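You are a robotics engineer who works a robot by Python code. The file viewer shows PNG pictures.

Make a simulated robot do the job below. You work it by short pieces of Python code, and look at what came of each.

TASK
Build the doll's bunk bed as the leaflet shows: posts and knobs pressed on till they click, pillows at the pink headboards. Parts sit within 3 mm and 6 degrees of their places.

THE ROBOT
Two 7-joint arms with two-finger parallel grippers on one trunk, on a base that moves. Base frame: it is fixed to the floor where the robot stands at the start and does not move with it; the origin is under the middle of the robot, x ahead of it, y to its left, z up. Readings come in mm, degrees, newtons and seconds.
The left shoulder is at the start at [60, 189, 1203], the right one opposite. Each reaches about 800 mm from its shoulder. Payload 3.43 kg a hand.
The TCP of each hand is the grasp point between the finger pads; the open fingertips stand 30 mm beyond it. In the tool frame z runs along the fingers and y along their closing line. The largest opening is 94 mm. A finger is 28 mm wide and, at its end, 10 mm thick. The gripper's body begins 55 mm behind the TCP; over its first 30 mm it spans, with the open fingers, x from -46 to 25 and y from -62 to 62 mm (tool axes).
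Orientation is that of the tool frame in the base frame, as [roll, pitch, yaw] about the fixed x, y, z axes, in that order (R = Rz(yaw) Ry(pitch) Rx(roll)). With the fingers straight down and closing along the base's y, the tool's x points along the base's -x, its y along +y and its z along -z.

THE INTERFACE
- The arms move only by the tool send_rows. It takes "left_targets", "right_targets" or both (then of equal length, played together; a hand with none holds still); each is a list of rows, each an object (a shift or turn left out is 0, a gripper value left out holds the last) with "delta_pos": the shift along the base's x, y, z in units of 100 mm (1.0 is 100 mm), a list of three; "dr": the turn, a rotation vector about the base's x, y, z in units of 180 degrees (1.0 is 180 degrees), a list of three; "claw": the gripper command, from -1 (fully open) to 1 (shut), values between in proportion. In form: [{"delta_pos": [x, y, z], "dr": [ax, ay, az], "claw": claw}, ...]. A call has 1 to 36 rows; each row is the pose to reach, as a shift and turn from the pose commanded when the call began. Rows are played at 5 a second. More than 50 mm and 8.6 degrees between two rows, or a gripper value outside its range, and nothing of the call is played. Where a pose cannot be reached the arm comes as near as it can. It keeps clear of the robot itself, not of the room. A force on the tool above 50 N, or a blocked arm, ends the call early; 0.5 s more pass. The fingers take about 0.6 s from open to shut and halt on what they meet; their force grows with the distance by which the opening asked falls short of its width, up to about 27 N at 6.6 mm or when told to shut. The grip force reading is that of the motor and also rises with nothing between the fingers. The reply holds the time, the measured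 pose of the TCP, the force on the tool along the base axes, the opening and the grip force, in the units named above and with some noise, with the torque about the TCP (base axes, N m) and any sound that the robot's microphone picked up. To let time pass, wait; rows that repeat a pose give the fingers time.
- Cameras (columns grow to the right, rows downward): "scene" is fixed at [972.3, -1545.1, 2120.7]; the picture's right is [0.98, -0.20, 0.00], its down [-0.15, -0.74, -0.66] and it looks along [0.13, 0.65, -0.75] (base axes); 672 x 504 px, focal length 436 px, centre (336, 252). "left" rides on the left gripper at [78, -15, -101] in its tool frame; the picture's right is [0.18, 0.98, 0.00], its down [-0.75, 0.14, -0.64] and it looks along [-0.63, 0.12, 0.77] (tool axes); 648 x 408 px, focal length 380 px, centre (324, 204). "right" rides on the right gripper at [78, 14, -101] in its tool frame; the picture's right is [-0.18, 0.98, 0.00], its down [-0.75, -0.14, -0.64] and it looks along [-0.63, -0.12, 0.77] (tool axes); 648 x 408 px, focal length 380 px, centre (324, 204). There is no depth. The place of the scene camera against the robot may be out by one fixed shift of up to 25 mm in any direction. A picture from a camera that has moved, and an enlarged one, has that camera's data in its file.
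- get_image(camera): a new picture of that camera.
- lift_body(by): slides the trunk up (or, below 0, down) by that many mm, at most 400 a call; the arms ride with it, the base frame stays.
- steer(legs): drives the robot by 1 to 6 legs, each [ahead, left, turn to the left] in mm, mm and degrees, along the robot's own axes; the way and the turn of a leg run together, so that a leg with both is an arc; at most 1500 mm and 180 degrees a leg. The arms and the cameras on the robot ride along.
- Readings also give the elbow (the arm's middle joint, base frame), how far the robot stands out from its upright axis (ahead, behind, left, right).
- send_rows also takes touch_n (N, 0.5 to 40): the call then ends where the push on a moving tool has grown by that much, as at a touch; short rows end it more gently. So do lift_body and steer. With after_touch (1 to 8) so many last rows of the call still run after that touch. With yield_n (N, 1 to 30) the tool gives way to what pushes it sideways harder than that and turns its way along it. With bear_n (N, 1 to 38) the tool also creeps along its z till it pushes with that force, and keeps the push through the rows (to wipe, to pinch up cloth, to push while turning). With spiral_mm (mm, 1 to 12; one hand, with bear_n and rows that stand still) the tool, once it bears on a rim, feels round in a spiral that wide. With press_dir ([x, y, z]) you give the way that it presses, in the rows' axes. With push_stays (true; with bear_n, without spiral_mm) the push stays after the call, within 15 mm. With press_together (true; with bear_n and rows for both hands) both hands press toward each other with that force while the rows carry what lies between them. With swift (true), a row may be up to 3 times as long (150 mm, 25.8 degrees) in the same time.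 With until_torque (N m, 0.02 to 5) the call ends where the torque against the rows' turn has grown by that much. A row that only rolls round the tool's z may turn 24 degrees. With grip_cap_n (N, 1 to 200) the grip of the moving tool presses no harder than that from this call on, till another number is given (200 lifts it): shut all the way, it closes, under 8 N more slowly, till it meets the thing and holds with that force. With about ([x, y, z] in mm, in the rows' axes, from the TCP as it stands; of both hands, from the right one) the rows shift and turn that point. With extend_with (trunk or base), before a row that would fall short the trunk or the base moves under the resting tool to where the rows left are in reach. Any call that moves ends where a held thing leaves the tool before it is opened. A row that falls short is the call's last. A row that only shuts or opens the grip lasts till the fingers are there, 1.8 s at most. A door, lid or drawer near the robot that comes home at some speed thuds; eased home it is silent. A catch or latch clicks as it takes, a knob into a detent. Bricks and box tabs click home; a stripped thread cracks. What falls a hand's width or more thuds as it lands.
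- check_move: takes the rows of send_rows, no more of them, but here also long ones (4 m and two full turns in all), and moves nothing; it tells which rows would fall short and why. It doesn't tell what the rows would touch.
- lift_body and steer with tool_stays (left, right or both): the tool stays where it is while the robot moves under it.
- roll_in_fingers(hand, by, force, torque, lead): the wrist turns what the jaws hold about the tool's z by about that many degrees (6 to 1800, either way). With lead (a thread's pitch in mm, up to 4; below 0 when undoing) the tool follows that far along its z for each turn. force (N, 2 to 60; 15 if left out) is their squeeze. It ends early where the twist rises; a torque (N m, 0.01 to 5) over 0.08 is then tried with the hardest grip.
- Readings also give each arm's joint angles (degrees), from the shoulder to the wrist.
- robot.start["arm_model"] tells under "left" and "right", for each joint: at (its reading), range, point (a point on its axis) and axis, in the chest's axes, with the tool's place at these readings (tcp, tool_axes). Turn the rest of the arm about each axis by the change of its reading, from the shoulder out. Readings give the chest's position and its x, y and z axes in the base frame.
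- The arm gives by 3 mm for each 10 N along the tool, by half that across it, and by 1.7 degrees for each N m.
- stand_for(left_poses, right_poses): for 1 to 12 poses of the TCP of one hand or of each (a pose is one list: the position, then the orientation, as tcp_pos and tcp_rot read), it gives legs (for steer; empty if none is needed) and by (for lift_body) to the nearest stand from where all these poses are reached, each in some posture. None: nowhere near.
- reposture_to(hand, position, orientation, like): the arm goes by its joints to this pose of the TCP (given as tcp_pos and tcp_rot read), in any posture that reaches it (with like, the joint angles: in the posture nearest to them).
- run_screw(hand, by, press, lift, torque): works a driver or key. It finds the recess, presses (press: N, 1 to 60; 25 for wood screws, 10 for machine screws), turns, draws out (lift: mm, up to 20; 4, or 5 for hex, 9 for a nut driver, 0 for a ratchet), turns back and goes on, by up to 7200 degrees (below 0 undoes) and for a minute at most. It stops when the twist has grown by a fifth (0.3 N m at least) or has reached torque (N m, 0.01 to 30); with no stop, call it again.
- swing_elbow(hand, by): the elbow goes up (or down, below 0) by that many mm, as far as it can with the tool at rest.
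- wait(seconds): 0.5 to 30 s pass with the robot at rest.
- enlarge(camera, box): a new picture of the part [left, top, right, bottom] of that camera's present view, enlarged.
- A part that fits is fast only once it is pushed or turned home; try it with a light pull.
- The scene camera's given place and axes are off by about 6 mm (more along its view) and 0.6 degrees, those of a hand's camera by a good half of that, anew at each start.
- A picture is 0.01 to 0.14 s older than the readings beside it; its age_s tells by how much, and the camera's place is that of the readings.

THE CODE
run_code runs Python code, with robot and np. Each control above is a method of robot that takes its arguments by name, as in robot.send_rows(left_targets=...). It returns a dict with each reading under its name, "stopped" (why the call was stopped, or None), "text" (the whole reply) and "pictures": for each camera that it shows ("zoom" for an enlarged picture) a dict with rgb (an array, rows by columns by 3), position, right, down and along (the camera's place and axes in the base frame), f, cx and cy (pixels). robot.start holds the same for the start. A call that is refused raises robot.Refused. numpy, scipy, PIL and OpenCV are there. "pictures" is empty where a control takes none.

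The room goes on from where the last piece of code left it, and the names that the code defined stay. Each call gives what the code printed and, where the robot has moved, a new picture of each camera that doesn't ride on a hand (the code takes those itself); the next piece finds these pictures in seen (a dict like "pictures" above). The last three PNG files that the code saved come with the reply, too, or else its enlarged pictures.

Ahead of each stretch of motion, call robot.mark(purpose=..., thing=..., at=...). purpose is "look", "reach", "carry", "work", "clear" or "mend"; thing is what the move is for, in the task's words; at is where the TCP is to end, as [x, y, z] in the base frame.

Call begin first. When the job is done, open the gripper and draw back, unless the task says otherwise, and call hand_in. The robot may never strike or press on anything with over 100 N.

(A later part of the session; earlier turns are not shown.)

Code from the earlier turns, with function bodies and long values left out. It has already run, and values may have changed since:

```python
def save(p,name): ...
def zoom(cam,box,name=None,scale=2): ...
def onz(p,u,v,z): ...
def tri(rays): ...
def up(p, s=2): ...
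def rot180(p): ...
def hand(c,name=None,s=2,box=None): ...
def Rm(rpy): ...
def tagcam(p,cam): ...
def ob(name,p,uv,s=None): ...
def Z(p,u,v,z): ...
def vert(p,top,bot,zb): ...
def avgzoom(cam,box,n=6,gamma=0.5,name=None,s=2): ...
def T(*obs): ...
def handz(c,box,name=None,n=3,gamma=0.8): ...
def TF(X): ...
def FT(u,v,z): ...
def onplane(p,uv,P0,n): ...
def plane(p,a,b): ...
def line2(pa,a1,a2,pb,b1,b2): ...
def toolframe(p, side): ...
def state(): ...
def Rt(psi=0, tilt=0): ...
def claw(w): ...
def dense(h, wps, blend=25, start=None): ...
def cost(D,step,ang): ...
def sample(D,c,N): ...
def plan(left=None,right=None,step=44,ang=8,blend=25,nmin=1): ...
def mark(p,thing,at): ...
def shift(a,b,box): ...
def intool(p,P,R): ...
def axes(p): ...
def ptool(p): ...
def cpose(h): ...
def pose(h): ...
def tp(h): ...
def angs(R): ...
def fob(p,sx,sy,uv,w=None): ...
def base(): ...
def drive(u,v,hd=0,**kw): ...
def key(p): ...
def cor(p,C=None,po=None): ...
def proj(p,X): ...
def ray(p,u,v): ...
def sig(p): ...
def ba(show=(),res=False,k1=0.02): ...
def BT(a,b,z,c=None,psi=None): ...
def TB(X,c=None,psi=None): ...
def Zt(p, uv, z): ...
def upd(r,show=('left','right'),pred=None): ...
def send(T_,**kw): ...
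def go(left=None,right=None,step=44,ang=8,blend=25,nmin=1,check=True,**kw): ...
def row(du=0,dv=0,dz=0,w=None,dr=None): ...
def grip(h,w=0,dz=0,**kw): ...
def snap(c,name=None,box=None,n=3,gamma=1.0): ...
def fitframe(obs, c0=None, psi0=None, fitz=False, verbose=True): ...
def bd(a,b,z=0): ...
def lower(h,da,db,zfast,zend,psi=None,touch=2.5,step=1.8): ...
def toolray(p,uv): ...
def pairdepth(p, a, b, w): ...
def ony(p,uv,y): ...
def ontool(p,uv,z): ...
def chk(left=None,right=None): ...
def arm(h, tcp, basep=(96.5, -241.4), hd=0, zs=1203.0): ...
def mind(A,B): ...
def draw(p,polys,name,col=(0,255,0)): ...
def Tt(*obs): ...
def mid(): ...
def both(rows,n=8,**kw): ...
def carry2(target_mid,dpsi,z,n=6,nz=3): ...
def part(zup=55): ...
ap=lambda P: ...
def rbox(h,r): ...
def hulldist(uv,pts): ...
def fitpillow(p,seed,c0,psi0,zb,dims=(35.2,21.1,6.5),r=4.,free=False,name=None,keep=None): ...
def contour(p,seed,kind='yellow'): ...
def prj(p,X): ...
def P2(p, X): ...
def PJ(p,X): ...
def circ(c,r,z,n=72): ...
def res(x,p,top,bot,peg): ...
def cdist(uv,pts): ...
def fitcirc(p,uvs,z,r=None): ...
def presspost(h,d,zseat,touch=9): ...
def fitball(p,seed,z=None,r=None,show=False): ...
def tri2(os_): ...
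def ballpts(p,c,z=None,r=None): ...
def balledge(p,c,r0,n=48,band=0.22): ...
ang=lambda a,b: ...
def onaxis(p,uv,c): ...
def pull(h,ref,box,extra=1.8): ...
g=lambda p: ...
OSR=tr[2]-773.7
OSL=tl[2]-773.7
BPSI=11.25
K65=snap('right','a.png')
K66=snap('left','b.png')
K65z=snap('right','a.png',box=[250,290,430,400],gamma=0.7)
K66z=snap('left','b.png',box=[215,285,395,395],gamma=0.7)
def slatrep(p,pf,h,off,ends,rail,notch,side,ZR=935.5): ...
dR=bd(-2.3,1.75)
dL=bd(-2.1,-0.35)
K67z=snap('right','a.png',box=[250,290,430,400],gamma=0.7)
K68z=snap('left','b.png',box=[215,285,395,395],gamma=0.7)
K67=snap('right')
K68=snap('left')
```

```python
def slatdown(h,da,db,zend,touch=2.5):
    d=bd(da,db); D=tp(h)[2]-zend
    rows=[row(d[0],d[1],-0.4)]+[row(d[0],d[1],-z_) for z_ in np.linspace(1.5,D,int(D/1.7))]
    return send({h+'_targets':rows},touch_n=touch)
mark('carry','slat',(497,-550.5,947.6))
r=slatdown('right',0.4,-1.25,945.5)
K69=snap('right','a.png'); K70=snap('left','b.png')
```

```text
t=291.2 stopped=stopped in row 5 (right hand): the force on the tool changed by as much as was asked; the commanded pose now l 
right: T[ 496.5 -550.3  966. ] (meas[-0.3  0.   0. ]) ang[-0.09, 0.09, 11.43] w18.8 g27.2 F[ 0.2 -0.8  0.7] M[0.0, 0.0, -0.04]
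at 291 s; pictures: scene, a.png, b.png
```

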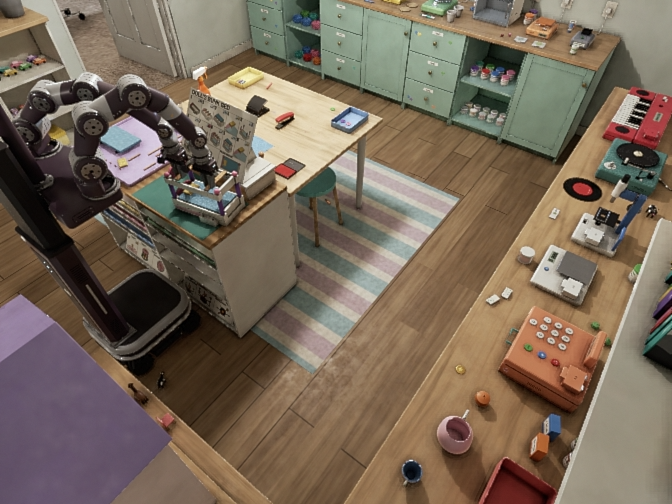

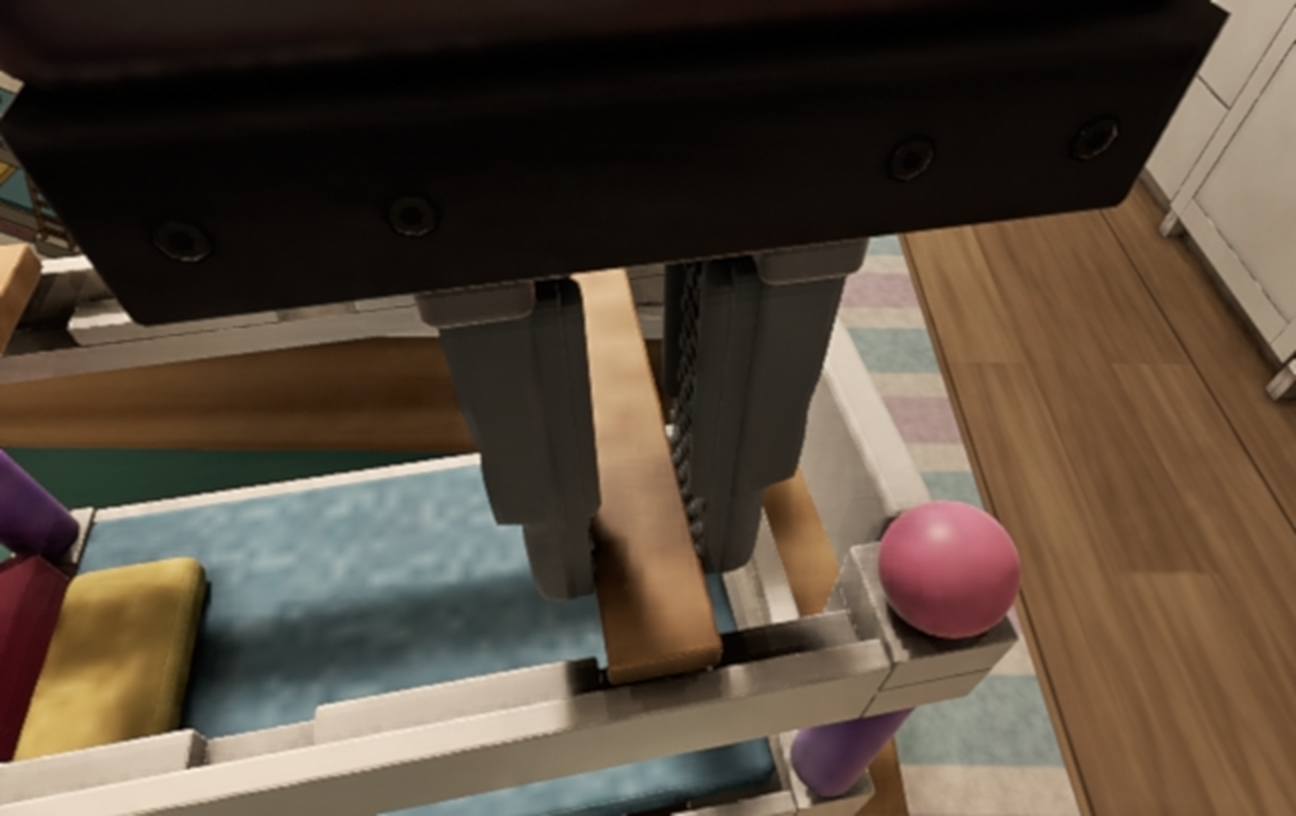

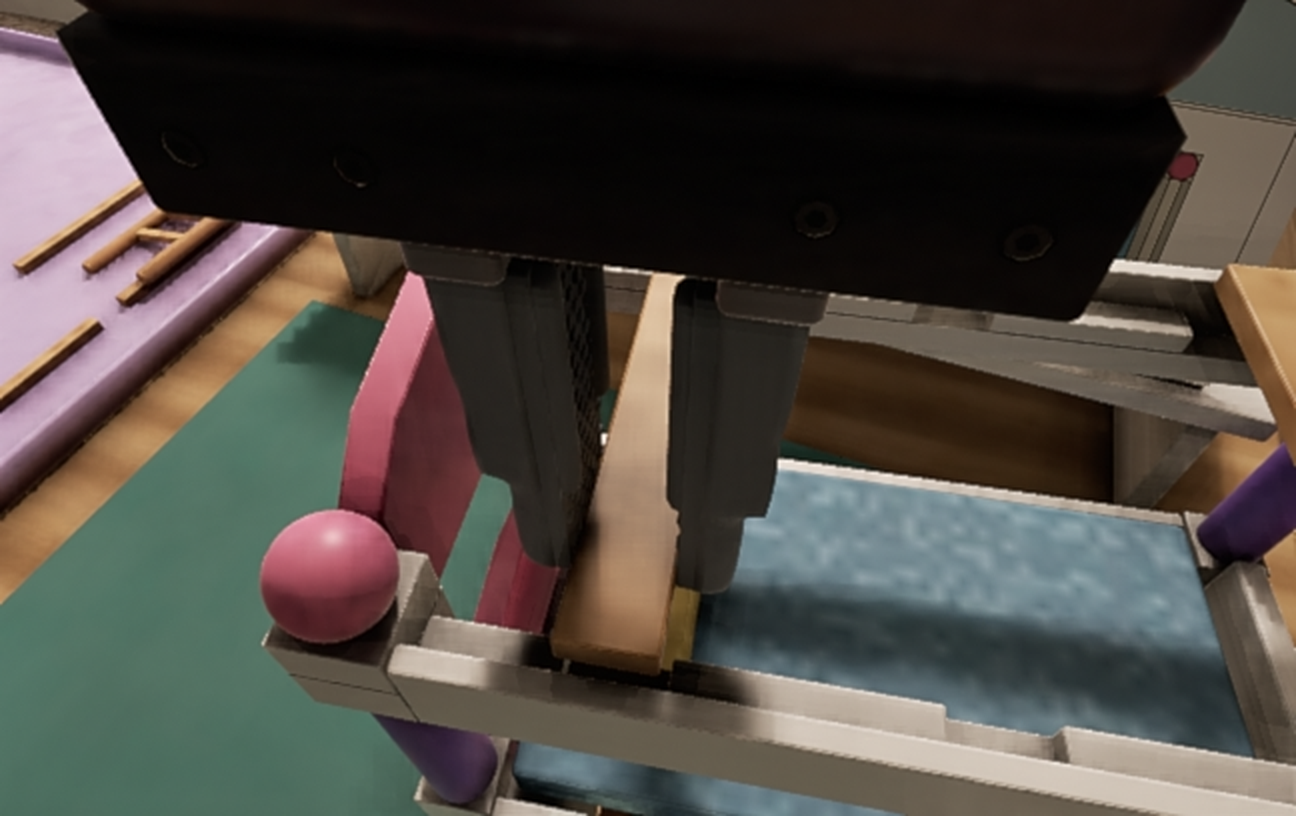

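```python
K70z=snap('left','a.png',box=[548,110,648,180],gamma=0.7); K69z=snap('right','b.png',box=[250,290,430,400],gamma=0.7)
```

```text
at 291 s; pictures: a.png, b.png
```

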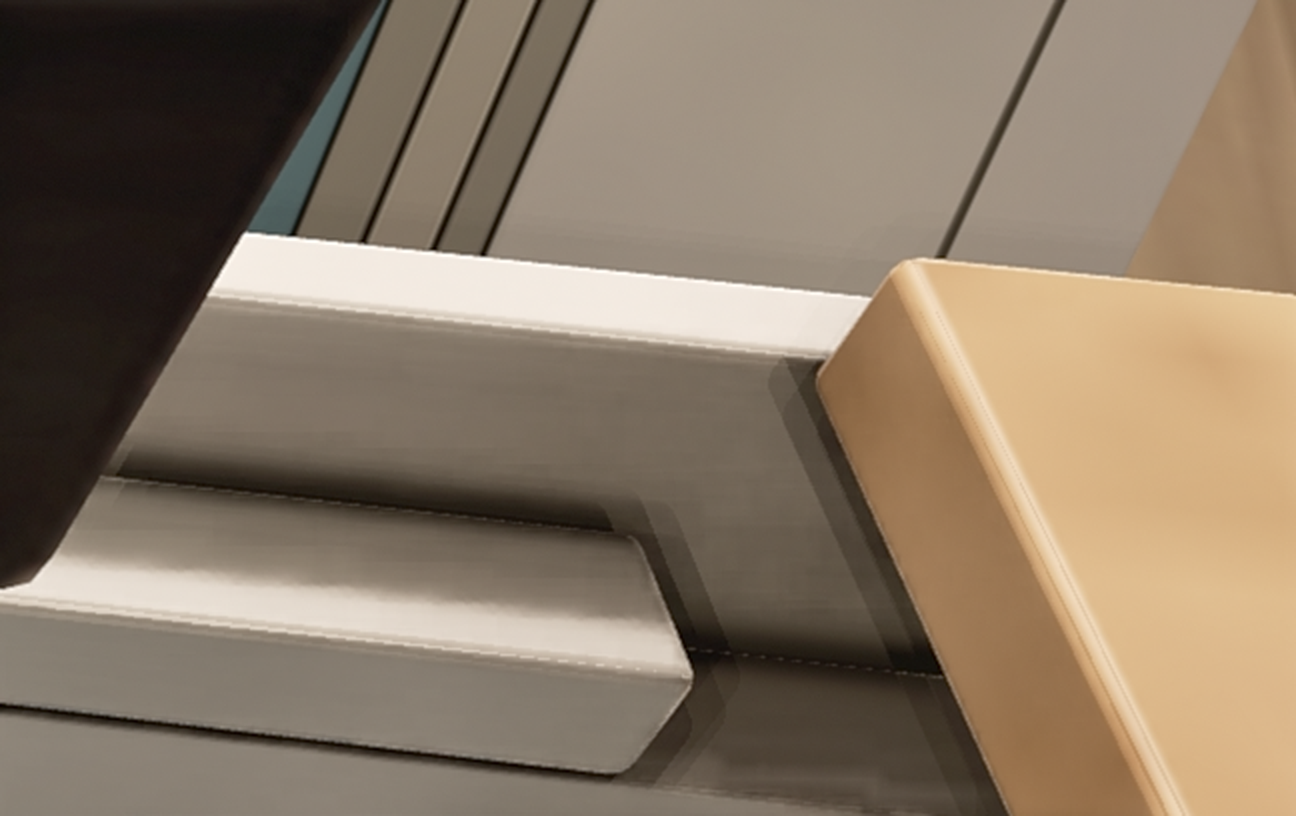

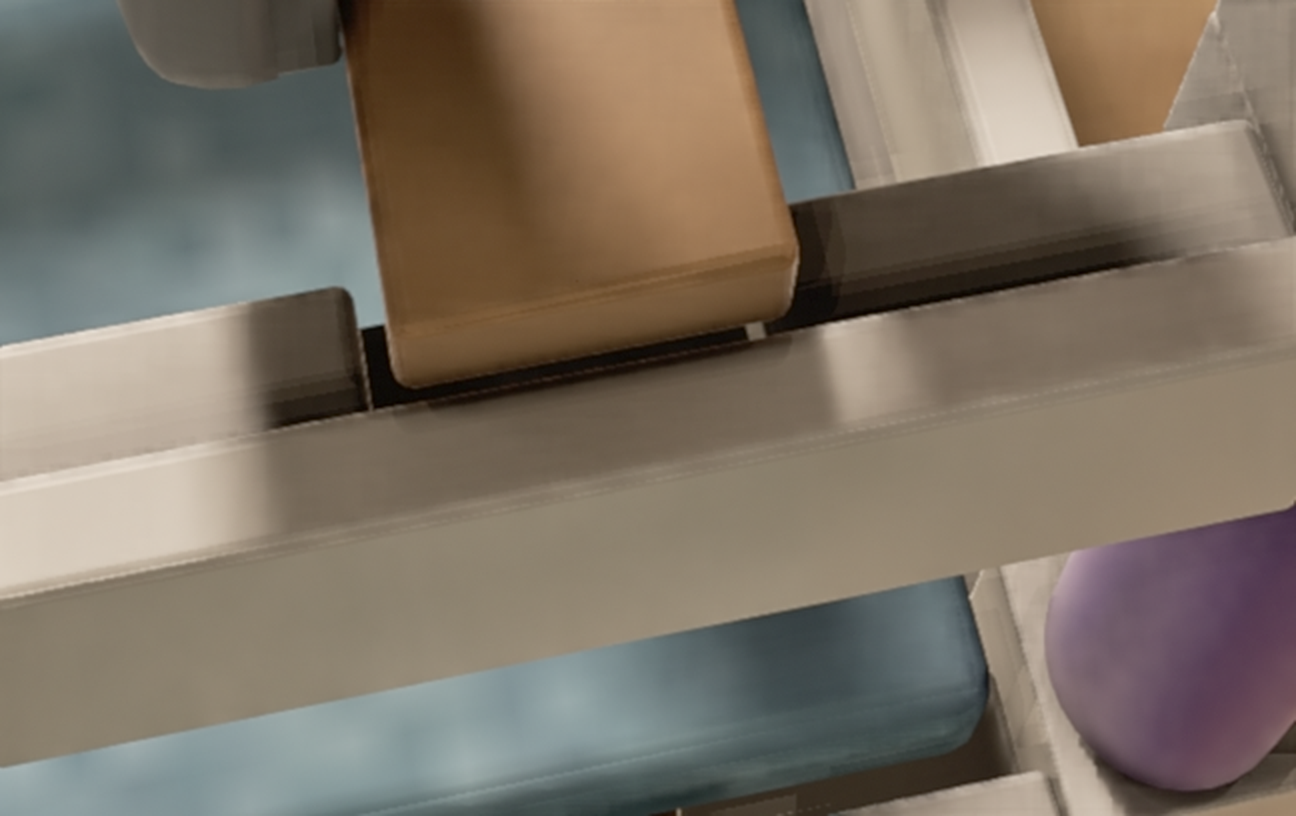

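```python
d=bd(1.1,0)
rows=[row(d[0]*k,d[1]*k,0) for k in (0.5,1,1)]+[row(d[0],d[1],-z_) for z_ in np.arange(1.5,13.6,1.5)]+[row(d[0],d[1],-13.5)]*4
r=send({'right_targets':rows},bear_n=3)
K71=snap('right','a.png'); K72=snap('left','b.png',box=[548,130,648,200],gamma=0.7)
```

```text
t=294.6 stopped= {'left_mean force': [0.03, 0.09, -0.67], 'right_mean force': [-1.17, -0.6, 4.03]}
right: T[ 496.8 -549.8  948.3] (meas[0. 0. 0.]) ang[-0.06, 0.08, 11.43] w18.8 g26.6 F[-1.1  0.4  1.5] M[-0.04, 0.01, 0.01]
at 295 s; pictures: scene, a.png, b.png
```

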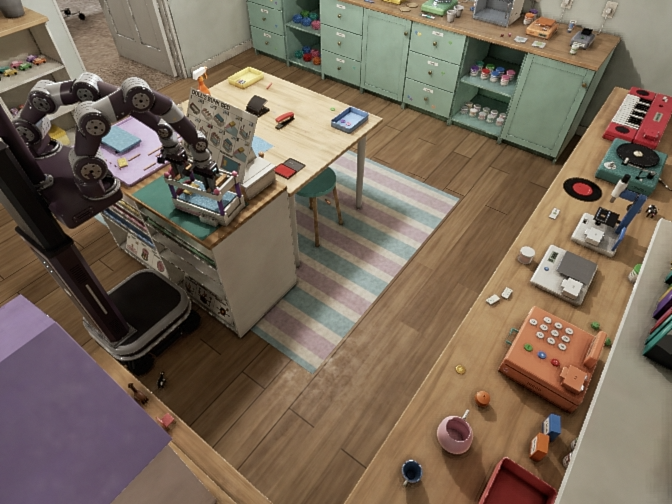

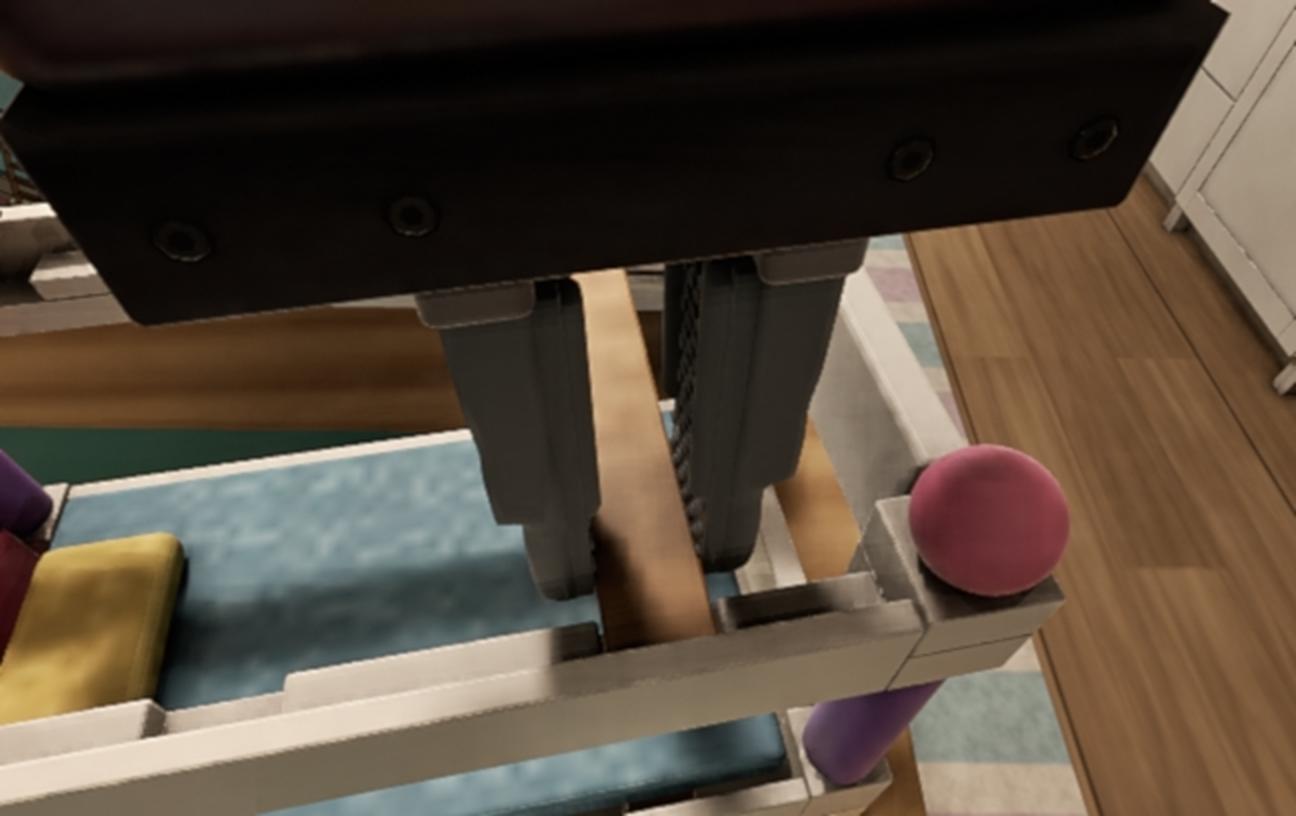

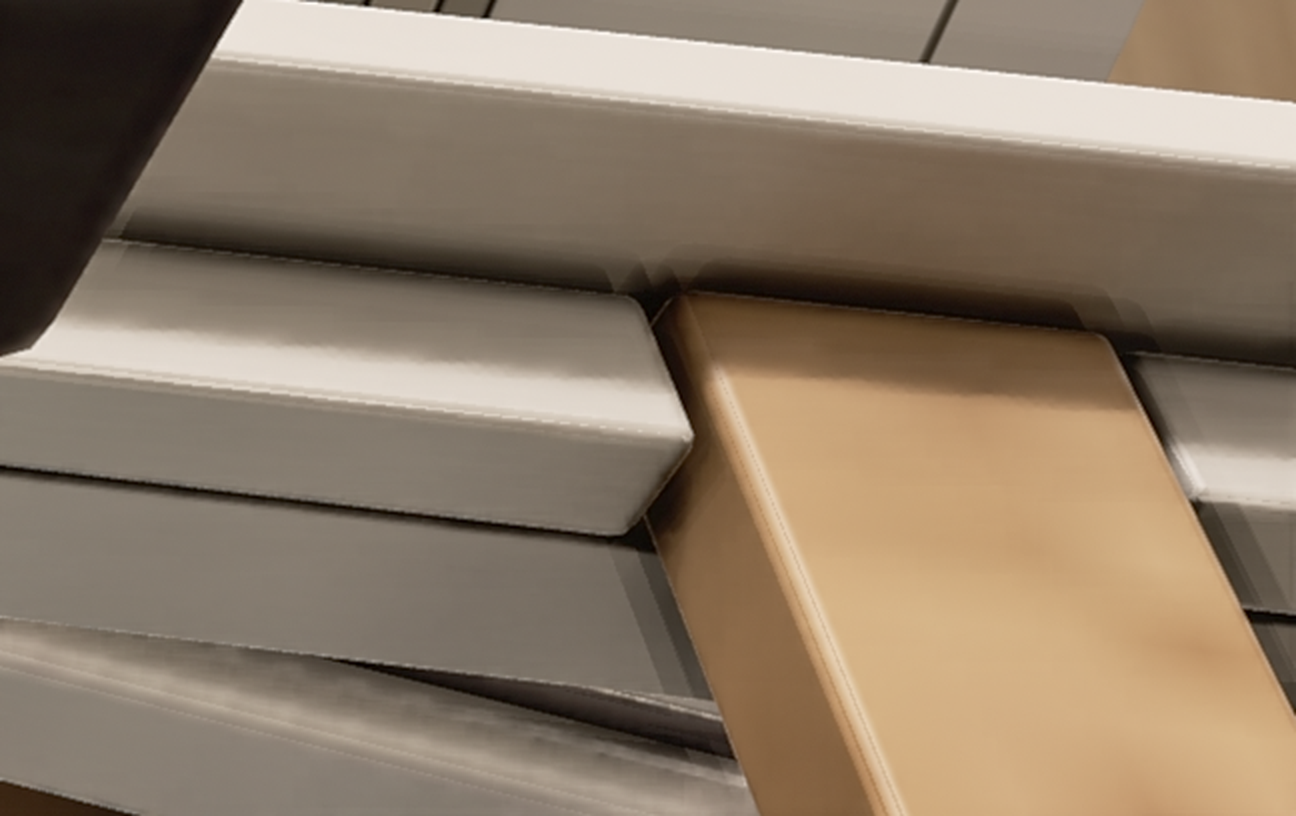

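```python
mark('clear','slat',BT(-37.5,-165,1005))
send({'right_targets':[row(dz=1.5,w=23),row(dz=2.5,w=28)]})
t=tp('right')
go(right=[((t[0],t[1],1003),Rt(BPSI),28),(BT(-37.5,-165,1008),Rt(BPSI),28)],blend=14)
K73=snap('left','a.png',box=[215,285,395,395],gamma=0.7)
```

```text
t=295.6 stopped= 
right: T[ 496.8 -550.6  950.4] (meas[-0.  -0.7 -0.3]) ang[-0.5, 0.11, 11.32] w28.1 g0.1 F[-0.7  0.1  0.3] M[-0.01, 0.02, 0.02]
t=297.0 stopped= 
right: T[ 516.9 -638.  1007.9] (meas[ 0.6  0.1 -0. ]) ang[0.39, -0.13, 11.34] w28.1 g0.1 F[ 0.2 -0.6  0. ] M[-0.03, -0.01, 0.01]
at 297 s; pictures: scene, a.png
```

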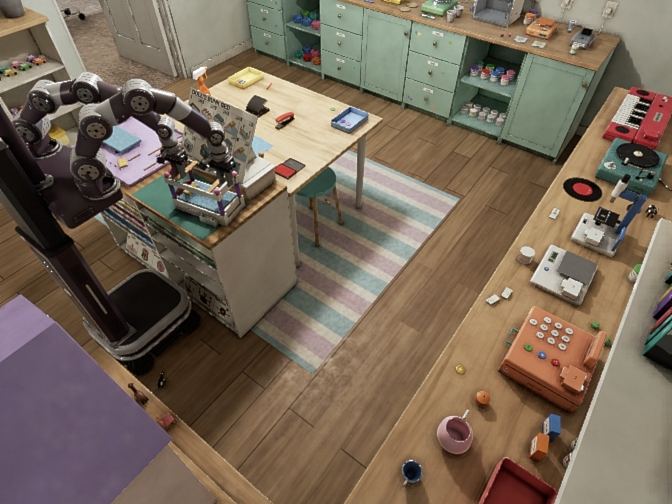

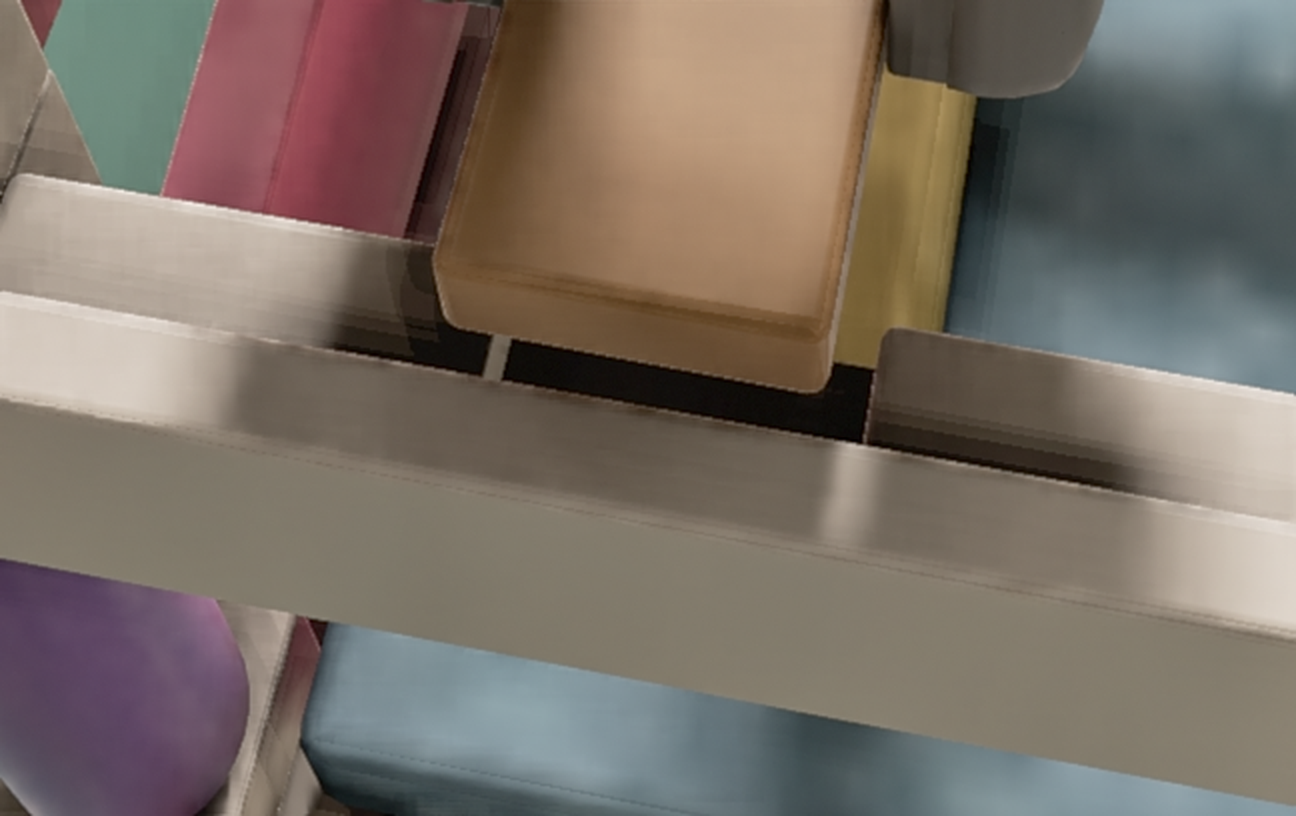

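```python
mark('carry','slat',(467.5,-403.5,948.3))
r=slatdown('left',0.1,-0.5,945.5)
K74=snap('left','a.png'); KS17=snap('scene','b.png',box=[160,150,240,210])
```

```text
t=298.6 stopped=stopped in row 5 (left hand): the force on the tool changed by as much as was asked; the commanded pose now li 
left: T[ 468.8 -403.4  966.2] (meas[0.9 0.2 0. ]) ang[0.41, -0.15, 11.22] w18.8 g26.7 F[ 0.3 -0.4  0.6] M[0.01, -0.02, 0.02]
at 299 s; pictures: scene, a.png, b.png
```

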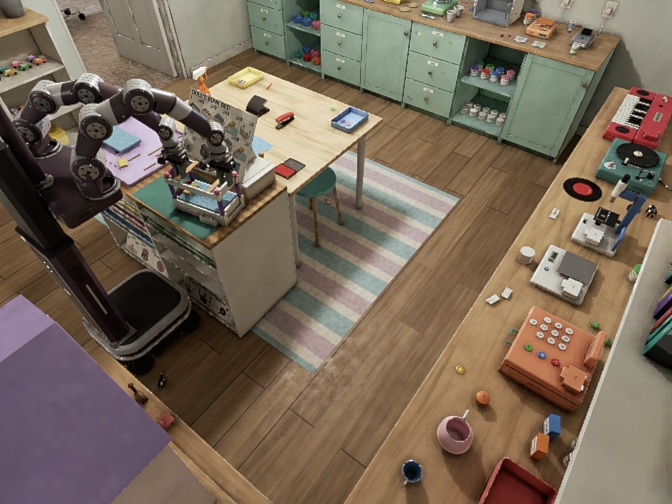

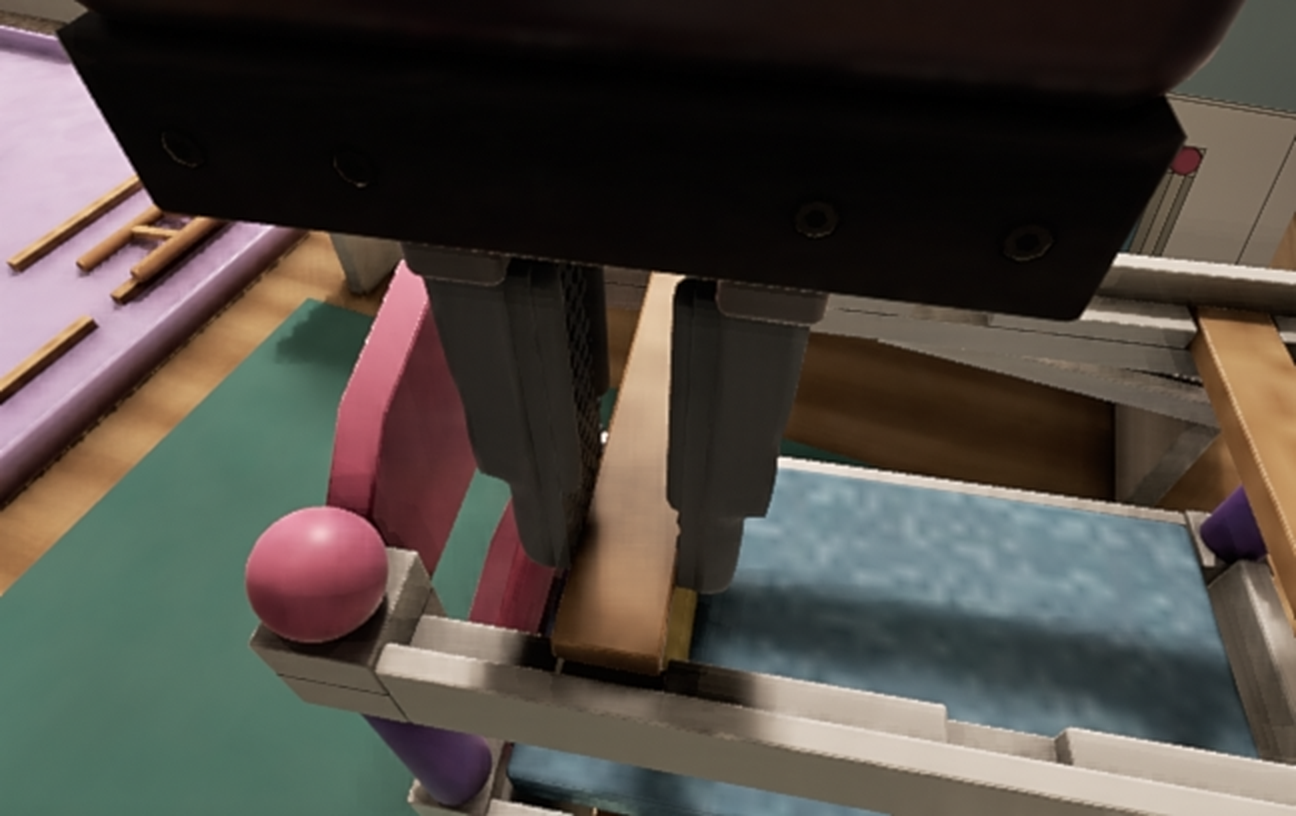

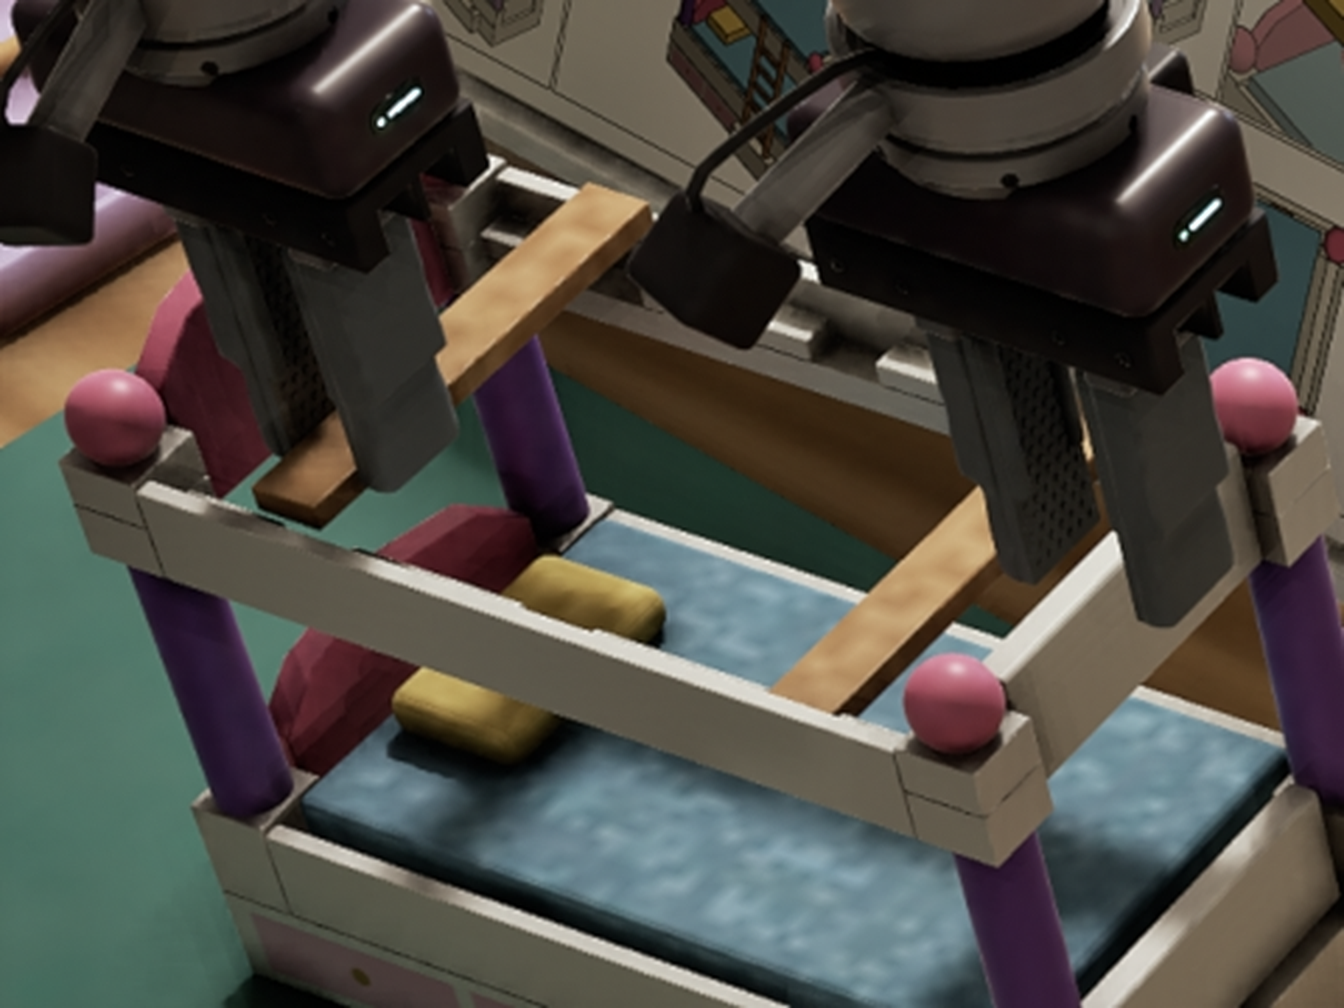

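```python
K75=snap('left','a.png',box=[215,285,395,395],gamma=0.7)
```

```text
at 299 s; pictures: a.png
```

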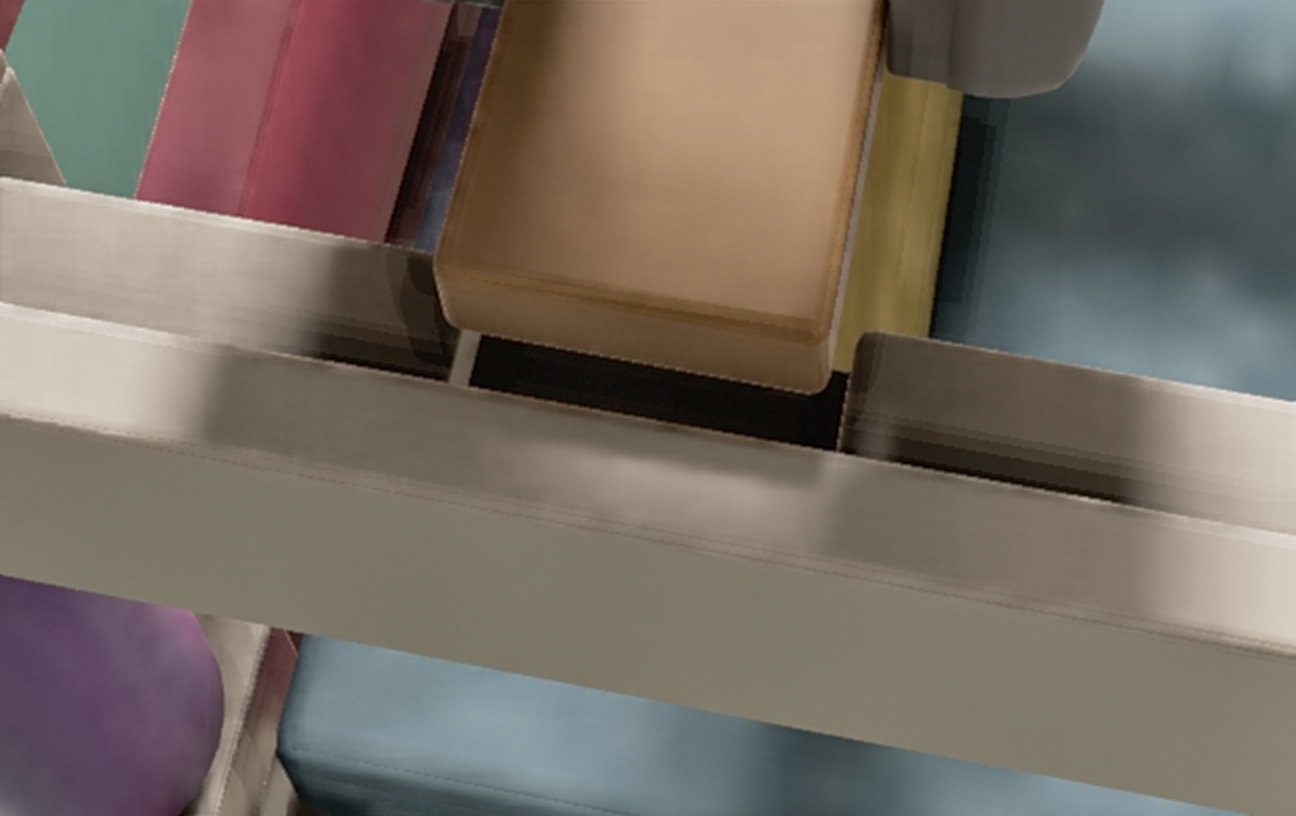

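```python
gL=slatrep(K75,K74,'left',OSL,[(445,328),(827,392)],[(0,302),(660,421),(1290,536)],[(456,358),(847,400)],[(552,640),(654,275)])
d=bd(-(gL[0]-1.7),gL[1]+0.3); print(d)
rows=[row(d[0]*k,d[1]*k,0) for k in (0.5,1,1)]+[row(d[0],d[1],-z_) for z_ in np.arange(1.5,13.6,1.5)]+[row(d[0],d[1],-13.5)]*4
r=send({'left_targets':rows},bear_n=3)
K76=snap('left','a.png'); KS18=snap('scene','b.png',box=[160,150,240,210])
```

```text
left end [[-68.3, 84.4], [-68.0, 64.8]] rail [[-71.5, 106.6], [-71.4, 72.5], [-71.4, 41.8]] notch [[-65.1, 85.8], [-63.6, 64.4]] side [[-68.0, 84.0], [32.2, 83.8]]
  gap 3.24 db 0.52 rail yaw 0.1 slat yaw -0.12 widths 19.6 21.5
[-1.7  0.5  0. ]
t=301.9 stopped= {'left_mean force': [0.04, -0.46, 3.67], 'right_mean force': [0.07, 0.1, 0.07]}
left: T[ 467.1 -402.8  955.4] (meas[0. 0. 0.]) ang[0.42, -0.03, 11.24] w18.8 g26.9 F[ 1.2 -0.7  2.7] M[-0.0, 0.07, 0.0]
at 302 s; pictures: scene, a.png, b.png
```

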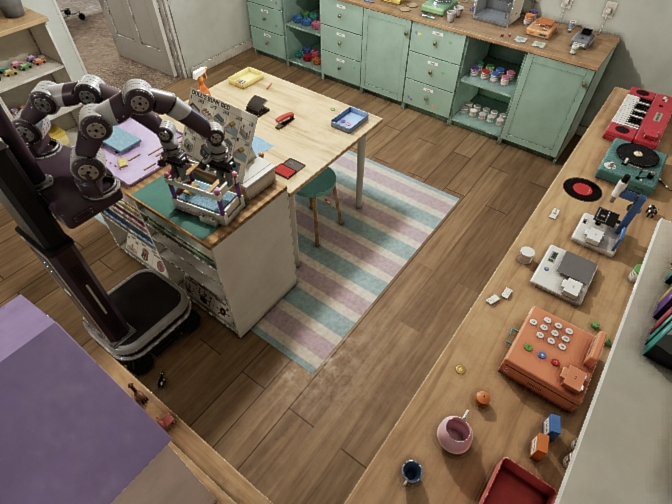

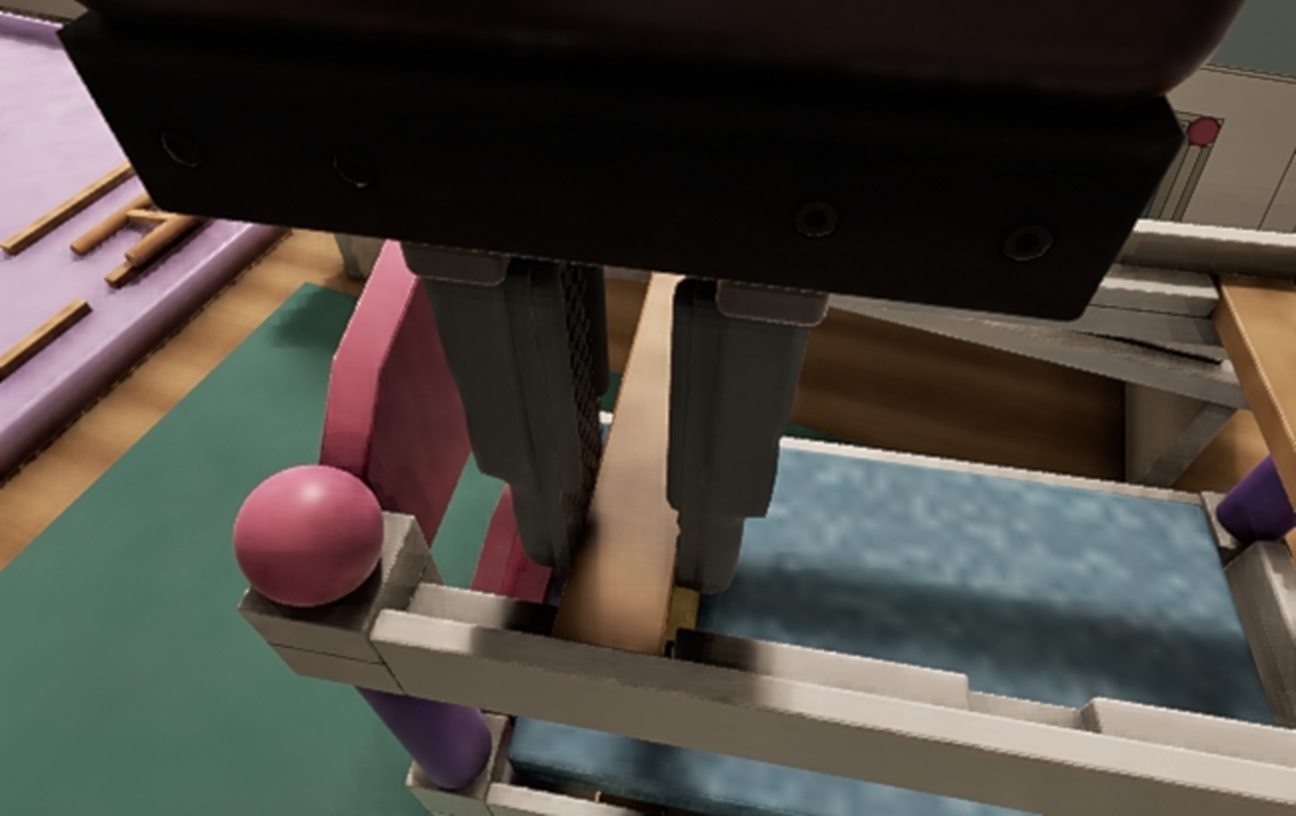

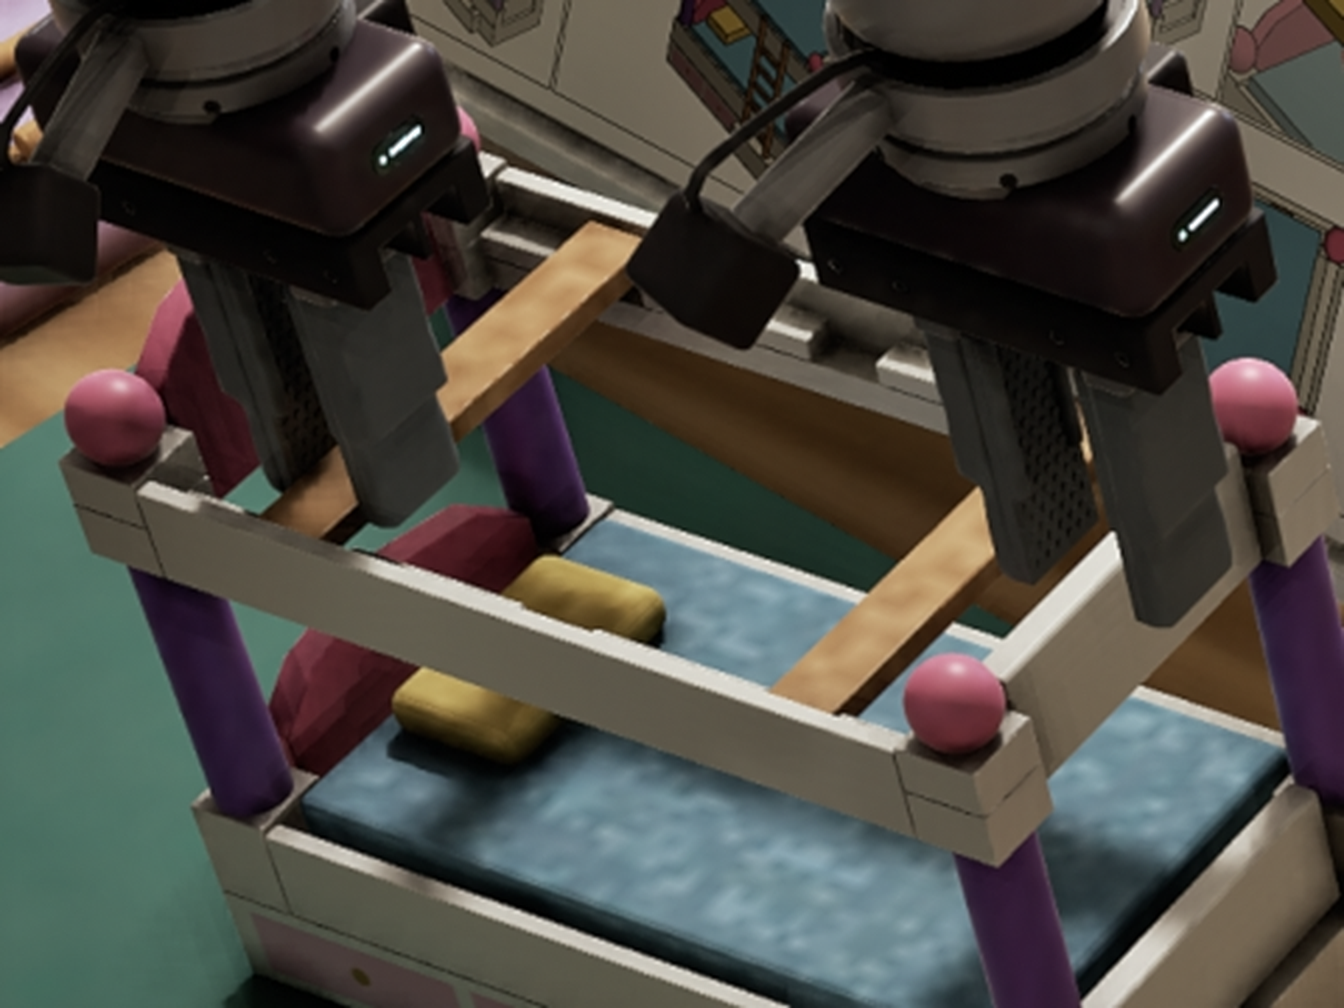

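```python
d=bd(0,-1.1)
rows=[row(d[0]*k,d[1]*k,0) for k in (0.4,0.7,1,1)]+[row(d[0],d[1],-z_) for z_ in (1,2,3,3,3,3,3)]
r=send({'left_targets':rows},bear_n=3)
K77=snap('left','a.png'); KS19=snap('scene','b.png',box=[160,150,240,210])
```

```text
t=304.3 stopped= {'left_mean force': [-0.47, -0.61, 3.82], 'right_mean force': [0.03, 0.1, 0.09]}
left: T[ 467.7 -404.3  949.2] (meas[0. 0. 0.]) ang[0.41, -0.11, 11.22] w18.8 g27.5 F[-1.9  0.9  2.4] M[-0.0, 0.08, 0.0]
at 304 s; pictures: scene, a.png, b.png
```

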